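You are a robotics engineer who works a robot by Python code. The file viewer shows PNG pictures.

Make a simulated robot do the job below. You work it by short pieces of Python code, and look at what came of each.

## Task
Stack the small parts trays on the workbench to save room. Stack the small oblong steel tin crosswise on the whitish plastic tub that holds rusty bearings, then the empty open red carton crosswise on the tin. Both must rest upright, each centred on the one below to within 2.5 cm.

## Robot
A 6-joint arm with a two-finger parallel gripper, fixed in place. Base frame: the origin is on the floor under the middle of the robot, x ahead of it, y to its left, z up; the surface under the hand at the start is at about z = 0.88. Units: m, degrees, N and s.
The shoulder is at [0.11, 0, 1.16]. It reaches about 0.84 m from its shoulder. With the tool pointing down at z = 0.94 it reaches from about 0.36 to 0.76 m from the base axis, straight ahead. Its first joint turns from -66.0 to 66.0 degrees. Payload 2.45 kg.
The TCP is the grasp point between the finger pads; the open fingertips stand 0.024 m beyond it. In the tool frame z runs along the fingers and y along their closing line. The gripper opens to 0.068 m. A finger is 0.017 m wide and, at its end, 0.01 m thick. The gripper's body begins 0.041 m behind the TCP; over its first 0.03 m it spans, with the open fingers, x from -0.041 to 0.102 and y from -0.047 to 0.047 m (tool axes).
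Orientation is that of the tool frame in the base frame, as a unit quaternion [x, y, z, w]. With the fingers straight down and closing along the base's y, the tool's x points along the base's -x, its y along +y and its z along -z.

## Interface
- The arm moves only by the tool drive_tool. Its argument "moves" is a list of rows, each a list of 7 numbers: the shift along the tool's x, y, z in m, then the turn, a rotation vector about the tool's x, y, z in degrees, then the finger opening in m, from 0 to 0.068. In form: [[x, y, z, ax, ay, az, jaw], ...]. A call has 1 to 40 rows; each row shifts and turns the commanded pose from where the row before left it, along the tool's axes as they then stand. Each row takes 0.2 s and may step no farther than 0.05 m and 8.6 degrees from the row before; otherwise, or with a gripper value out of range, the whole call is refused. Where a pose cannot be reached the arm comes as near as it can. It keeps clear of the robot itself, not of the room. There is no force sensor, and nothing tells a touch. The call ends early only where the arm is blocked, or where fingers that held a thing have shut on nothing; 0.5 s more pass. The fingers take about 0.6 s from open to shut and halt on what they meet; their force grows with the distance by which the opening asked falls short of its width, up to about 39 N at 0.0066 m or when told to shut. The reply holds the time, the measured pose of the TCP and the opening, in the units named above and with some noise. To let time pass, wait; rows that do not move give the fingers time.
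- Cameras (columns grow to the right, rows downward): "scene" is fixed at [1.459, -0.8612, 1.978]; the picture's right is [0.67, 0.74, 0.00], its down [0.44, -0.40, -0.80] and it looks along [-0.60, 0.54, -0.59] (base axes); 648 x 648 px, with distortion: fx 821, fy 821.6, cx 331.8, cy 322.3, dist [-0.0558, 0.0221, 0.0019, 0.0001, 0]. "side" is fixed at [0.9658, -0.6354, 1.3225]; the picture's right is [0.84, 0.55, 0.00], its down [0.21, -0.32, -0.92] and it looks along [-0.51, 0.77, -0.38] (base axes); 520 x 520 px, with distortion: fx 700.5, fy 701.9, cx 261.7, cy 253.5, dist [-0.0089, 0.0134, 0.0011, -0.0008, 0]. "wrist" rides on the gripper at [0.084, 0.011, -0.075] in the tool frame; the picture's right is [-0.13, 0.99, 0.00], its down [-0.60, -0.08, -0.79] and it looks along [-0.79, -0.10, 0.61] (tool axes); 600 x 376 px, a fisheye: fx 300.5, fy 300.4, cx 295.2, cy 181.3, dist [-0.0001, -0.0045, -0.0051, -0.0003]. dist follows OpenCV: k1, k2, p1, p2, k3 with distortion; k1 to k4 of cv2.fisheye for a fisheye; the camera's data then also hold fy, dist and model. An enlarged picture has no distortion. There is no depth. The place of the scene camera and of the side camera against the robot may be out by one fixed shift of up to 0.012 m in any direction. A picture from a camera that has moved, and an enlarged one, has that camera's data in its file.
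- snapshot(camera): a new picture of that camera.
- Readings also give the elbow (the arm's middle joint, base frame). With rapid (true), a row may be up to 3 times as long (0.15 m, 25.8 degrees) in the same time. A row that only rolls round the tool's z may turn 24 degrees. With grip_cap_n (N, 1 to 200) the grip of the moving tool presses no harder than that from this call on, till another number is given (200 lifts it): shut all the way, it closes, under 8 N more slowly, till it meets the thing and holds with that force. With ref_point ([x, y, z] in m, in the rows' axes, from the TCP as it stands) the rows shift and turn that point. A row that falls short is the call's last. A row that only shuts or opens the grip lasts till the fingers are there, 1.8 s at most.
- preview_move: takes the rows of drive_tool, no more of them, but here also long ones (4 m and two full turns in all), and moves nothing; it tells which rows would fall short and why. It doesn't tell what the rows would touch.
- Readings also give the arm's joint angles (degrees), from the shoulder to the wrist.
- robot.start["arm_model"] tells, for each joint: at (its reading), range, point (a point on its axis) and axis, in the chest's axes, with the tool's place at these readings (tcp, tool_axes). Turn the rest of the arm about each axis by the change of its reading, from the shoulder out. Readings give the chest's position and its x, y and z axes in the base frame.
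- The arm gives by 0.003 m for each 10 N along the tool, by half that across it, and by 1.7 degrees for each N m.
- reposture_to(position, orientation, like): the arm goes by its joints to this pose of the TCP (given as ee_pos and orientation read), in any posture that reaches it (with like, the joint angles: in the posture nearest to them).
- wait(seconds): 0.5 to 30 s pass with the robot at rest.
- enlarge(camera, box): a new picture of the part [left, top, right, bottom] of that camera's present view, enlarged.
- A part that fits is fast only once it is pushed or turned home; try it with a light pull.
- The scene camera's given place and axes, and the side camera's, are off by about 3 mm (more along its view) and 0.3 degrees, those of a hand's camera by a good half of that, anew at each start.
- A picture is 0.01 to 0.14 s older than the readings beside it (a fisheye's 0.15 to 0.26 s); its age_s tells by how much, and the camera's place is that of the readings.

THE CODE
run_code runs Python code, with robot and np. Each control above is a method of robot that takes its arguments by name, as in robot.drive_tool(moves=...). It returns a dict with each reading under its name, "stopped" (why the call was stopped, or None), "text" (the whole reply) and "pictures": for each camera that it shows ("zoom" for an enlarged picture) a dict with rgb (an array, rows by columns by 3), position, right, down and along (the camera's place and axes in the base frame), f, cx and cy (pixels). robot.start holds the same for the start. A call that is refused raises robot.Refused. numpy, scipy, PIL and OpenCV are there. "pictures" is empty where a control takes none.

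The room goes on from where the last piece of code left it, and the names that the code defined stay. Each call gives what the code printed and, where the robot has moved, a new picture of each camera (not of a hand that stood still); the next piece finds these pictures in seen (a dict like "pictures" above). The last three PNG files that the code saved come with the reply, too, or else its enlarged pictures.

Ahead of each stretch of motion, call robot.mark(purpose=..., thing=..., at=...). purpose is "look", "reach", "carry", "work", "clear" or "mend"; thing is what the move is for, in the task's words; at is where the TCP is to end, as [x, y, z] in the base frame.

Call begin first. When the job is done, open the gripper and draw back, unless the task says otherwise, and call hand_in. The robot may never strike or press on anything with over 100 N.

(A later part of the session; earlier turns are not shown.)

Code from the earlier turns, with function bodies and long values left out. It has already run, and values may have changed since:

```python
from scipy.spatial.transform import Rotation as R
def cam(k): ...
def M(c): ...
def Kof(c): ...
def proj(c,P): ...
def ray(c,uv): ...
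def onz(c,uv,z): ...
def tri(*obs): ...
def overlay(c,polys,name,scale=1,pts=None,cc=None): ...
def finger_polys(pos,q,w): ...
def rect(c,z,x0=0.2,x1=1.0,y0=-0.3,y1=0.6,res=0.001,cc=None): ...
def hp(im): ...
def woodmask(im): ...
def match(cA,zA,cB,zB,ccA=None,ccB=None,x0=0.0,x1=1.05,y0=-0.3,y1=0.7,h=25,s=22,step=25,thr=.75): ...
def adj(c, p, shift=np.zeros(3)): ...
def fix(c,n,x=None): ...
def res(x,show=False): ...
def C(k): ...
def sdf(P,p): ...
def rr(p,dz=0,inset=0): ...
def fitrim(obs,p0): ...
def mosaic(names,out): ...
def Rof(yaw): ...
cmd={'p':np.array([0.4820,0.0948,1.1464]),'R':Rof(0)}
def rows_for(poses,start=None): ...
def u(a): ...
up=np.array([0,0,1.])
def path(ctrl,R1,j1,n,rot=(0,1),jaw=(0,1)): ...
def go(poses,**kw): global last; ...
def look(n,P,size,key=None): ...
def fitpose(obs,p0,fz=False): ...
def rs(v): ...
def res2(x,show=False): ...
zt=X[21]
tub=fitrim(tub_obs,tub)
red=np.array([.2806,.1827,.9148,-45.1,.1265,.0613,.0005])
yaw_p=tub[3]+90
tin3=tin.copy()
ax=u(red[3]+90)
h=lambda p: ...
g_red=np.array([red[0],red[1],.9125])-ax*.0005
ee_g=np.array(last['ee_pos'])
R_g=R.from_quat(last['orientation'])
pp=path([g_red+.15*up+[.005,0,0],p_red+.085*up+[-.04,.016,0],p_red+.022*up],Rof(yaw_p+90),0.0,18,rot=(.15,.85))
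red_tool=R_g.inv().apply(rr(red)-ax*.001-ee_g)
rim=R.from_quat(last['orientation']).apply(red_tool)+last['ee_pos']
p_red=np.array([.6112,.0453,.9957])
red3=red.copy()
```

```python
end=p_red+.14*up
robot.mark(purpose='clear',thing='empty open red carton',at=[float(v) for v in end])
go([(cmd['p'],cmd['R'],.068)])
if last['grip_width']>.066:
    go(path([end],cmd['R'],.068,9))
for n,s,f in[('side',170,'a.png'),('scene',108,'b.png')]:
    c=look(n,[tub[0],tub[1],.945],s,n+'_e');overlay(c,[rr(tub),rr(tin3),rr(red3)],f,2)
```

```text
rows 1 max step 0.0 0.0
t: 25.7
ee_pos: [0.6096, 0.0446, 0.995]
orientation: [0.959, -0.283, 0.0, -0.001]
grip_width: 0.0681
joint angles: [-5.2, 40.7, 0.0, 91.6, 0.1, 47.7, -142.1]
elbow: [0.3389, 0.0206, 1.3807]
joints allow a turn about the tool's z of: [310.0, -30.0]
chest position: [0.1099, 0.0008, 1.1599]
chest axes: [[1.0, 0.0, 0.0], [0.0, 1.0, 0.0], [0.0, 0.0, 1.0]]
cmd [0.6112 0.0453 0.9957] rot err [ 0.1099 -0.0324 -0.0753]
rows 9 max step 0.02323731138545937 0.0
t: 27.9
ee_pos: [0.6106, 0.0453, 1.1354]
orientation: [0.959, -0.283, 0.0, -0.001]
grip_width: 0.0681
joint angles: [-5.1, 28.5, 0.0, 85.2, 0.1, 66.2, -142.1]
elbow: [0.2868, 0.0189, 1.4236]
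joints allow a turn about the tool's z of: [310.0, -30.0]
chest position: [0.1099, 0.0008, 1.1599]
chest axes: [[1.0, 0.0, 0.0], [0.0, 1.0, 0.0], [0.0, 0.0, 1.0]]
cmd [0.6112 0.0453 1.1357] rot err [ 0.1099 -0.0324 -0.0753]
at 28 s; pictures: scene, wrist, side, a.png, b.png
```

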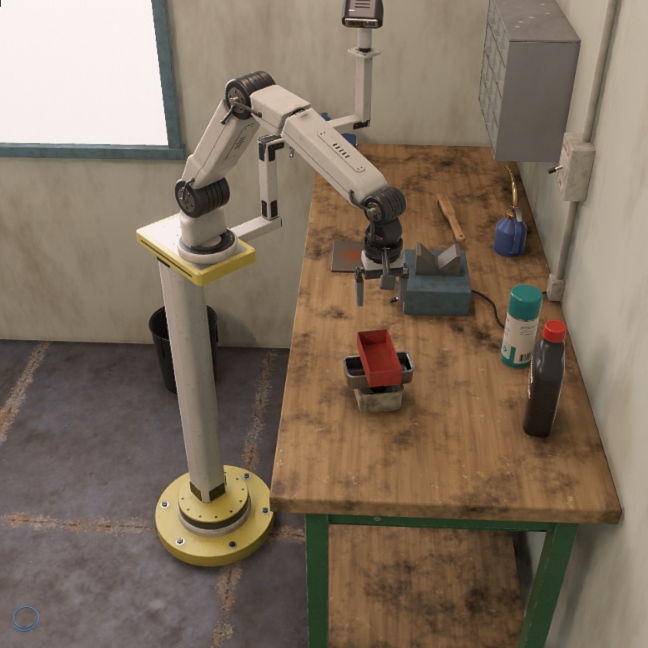

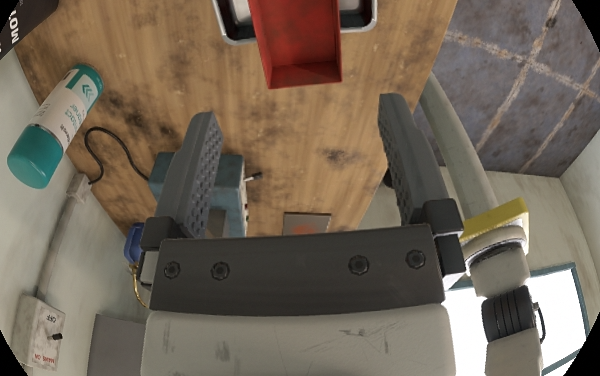

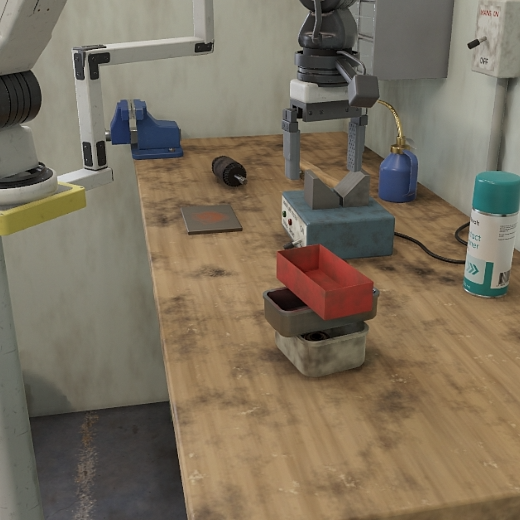

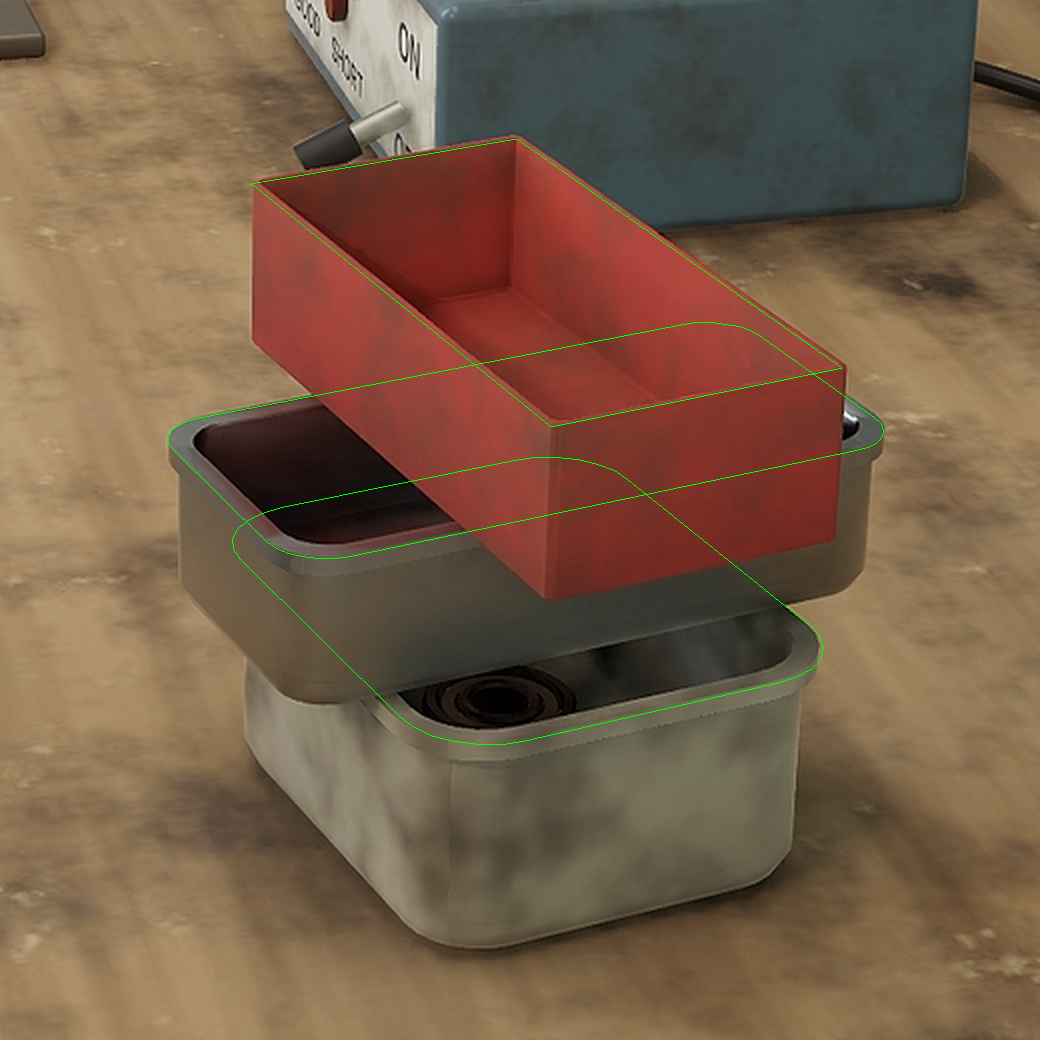

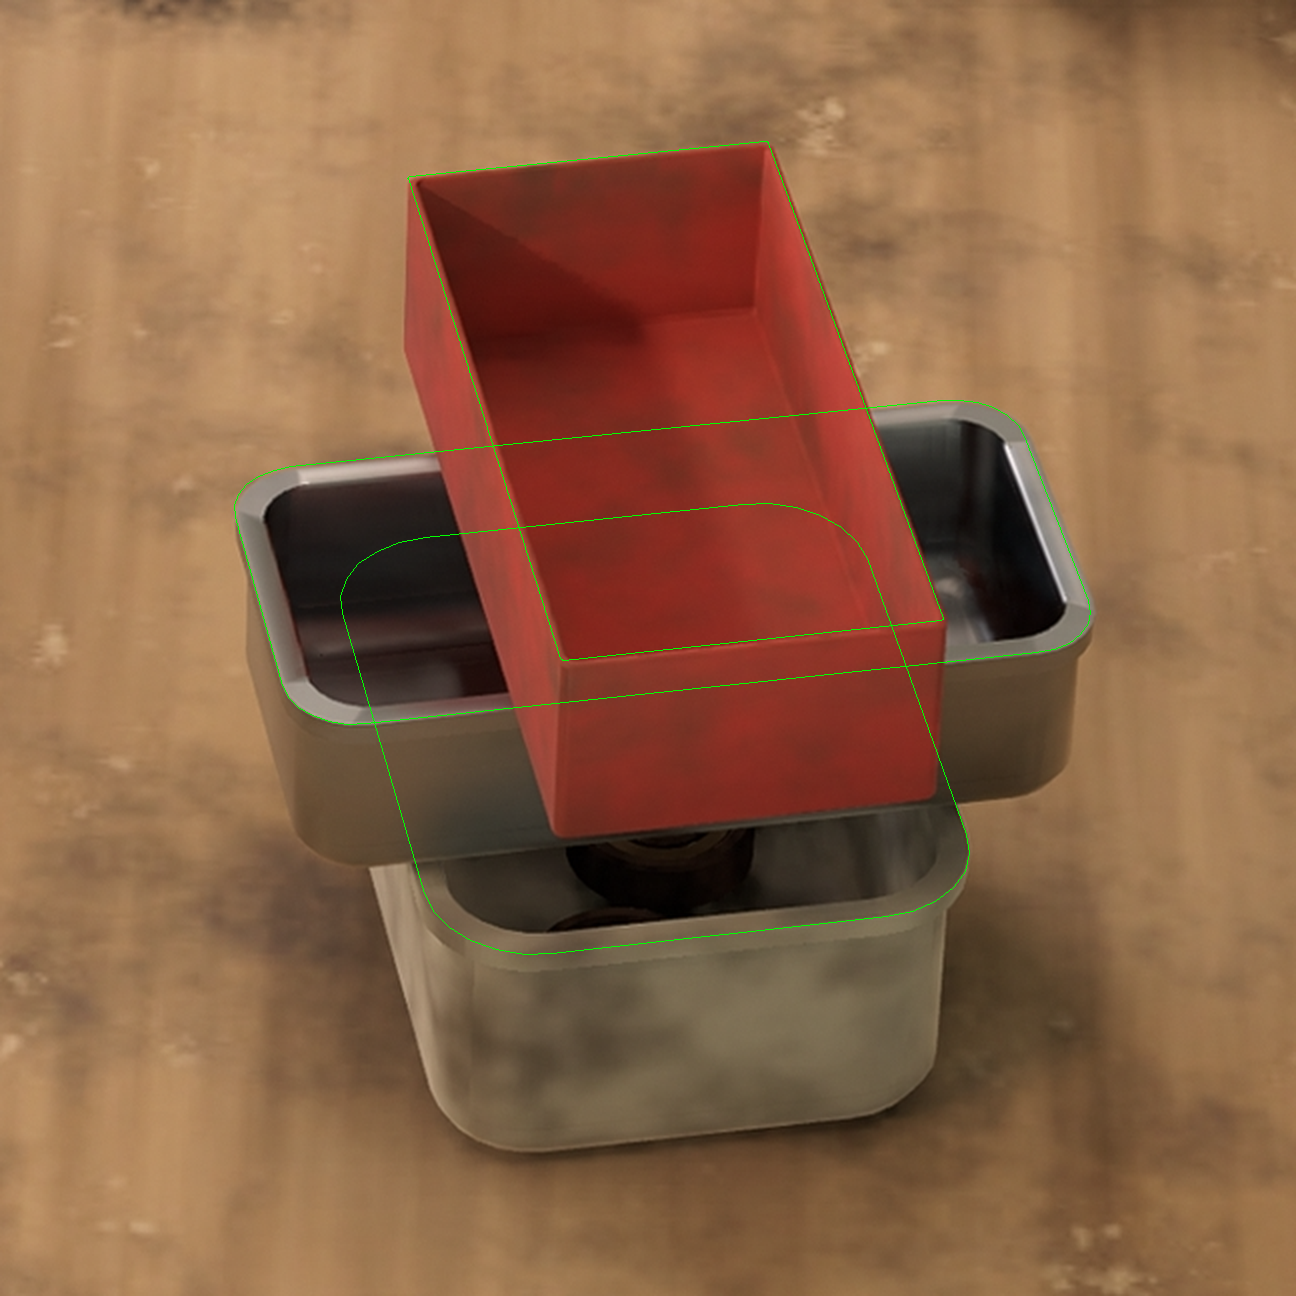

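```python
robot.wait(seconds=2)
for n,s,f in[('side',170,'a.png'),('scene',108,'b.png')]:
    c=look(n,[tub[0],tub[1],.945],s,n+'_e');overlay(c,[rr(tub),rr(tin3),rr(red3)],f,1)
```

```text
at 30 s; pictures: scene, wrist, side, a.png, b.png
```

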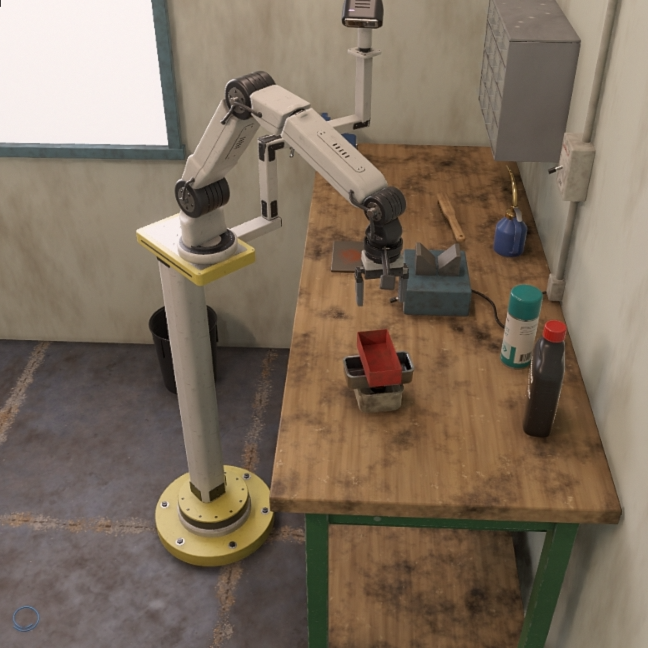

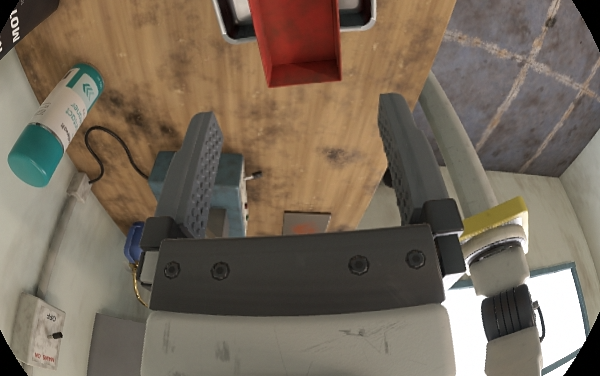

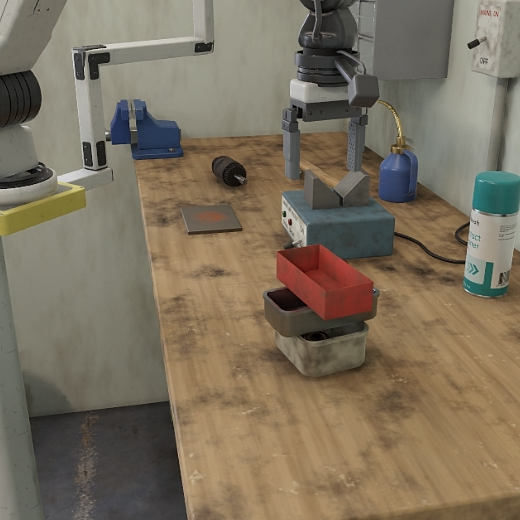

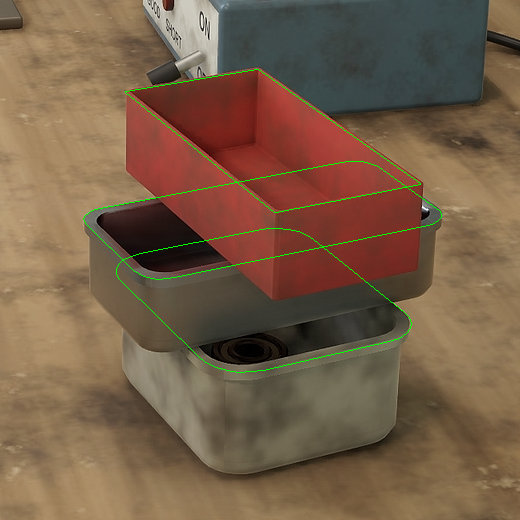

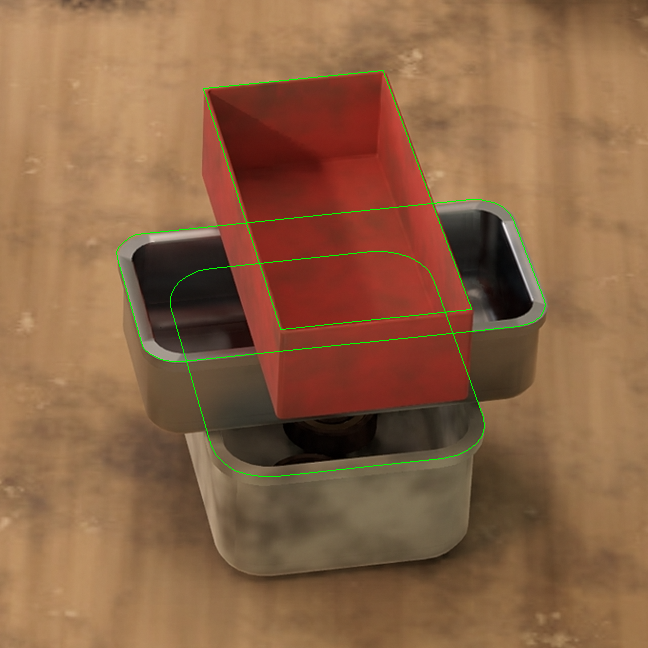

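Request:
hand_in()

```text
Handed in.
```

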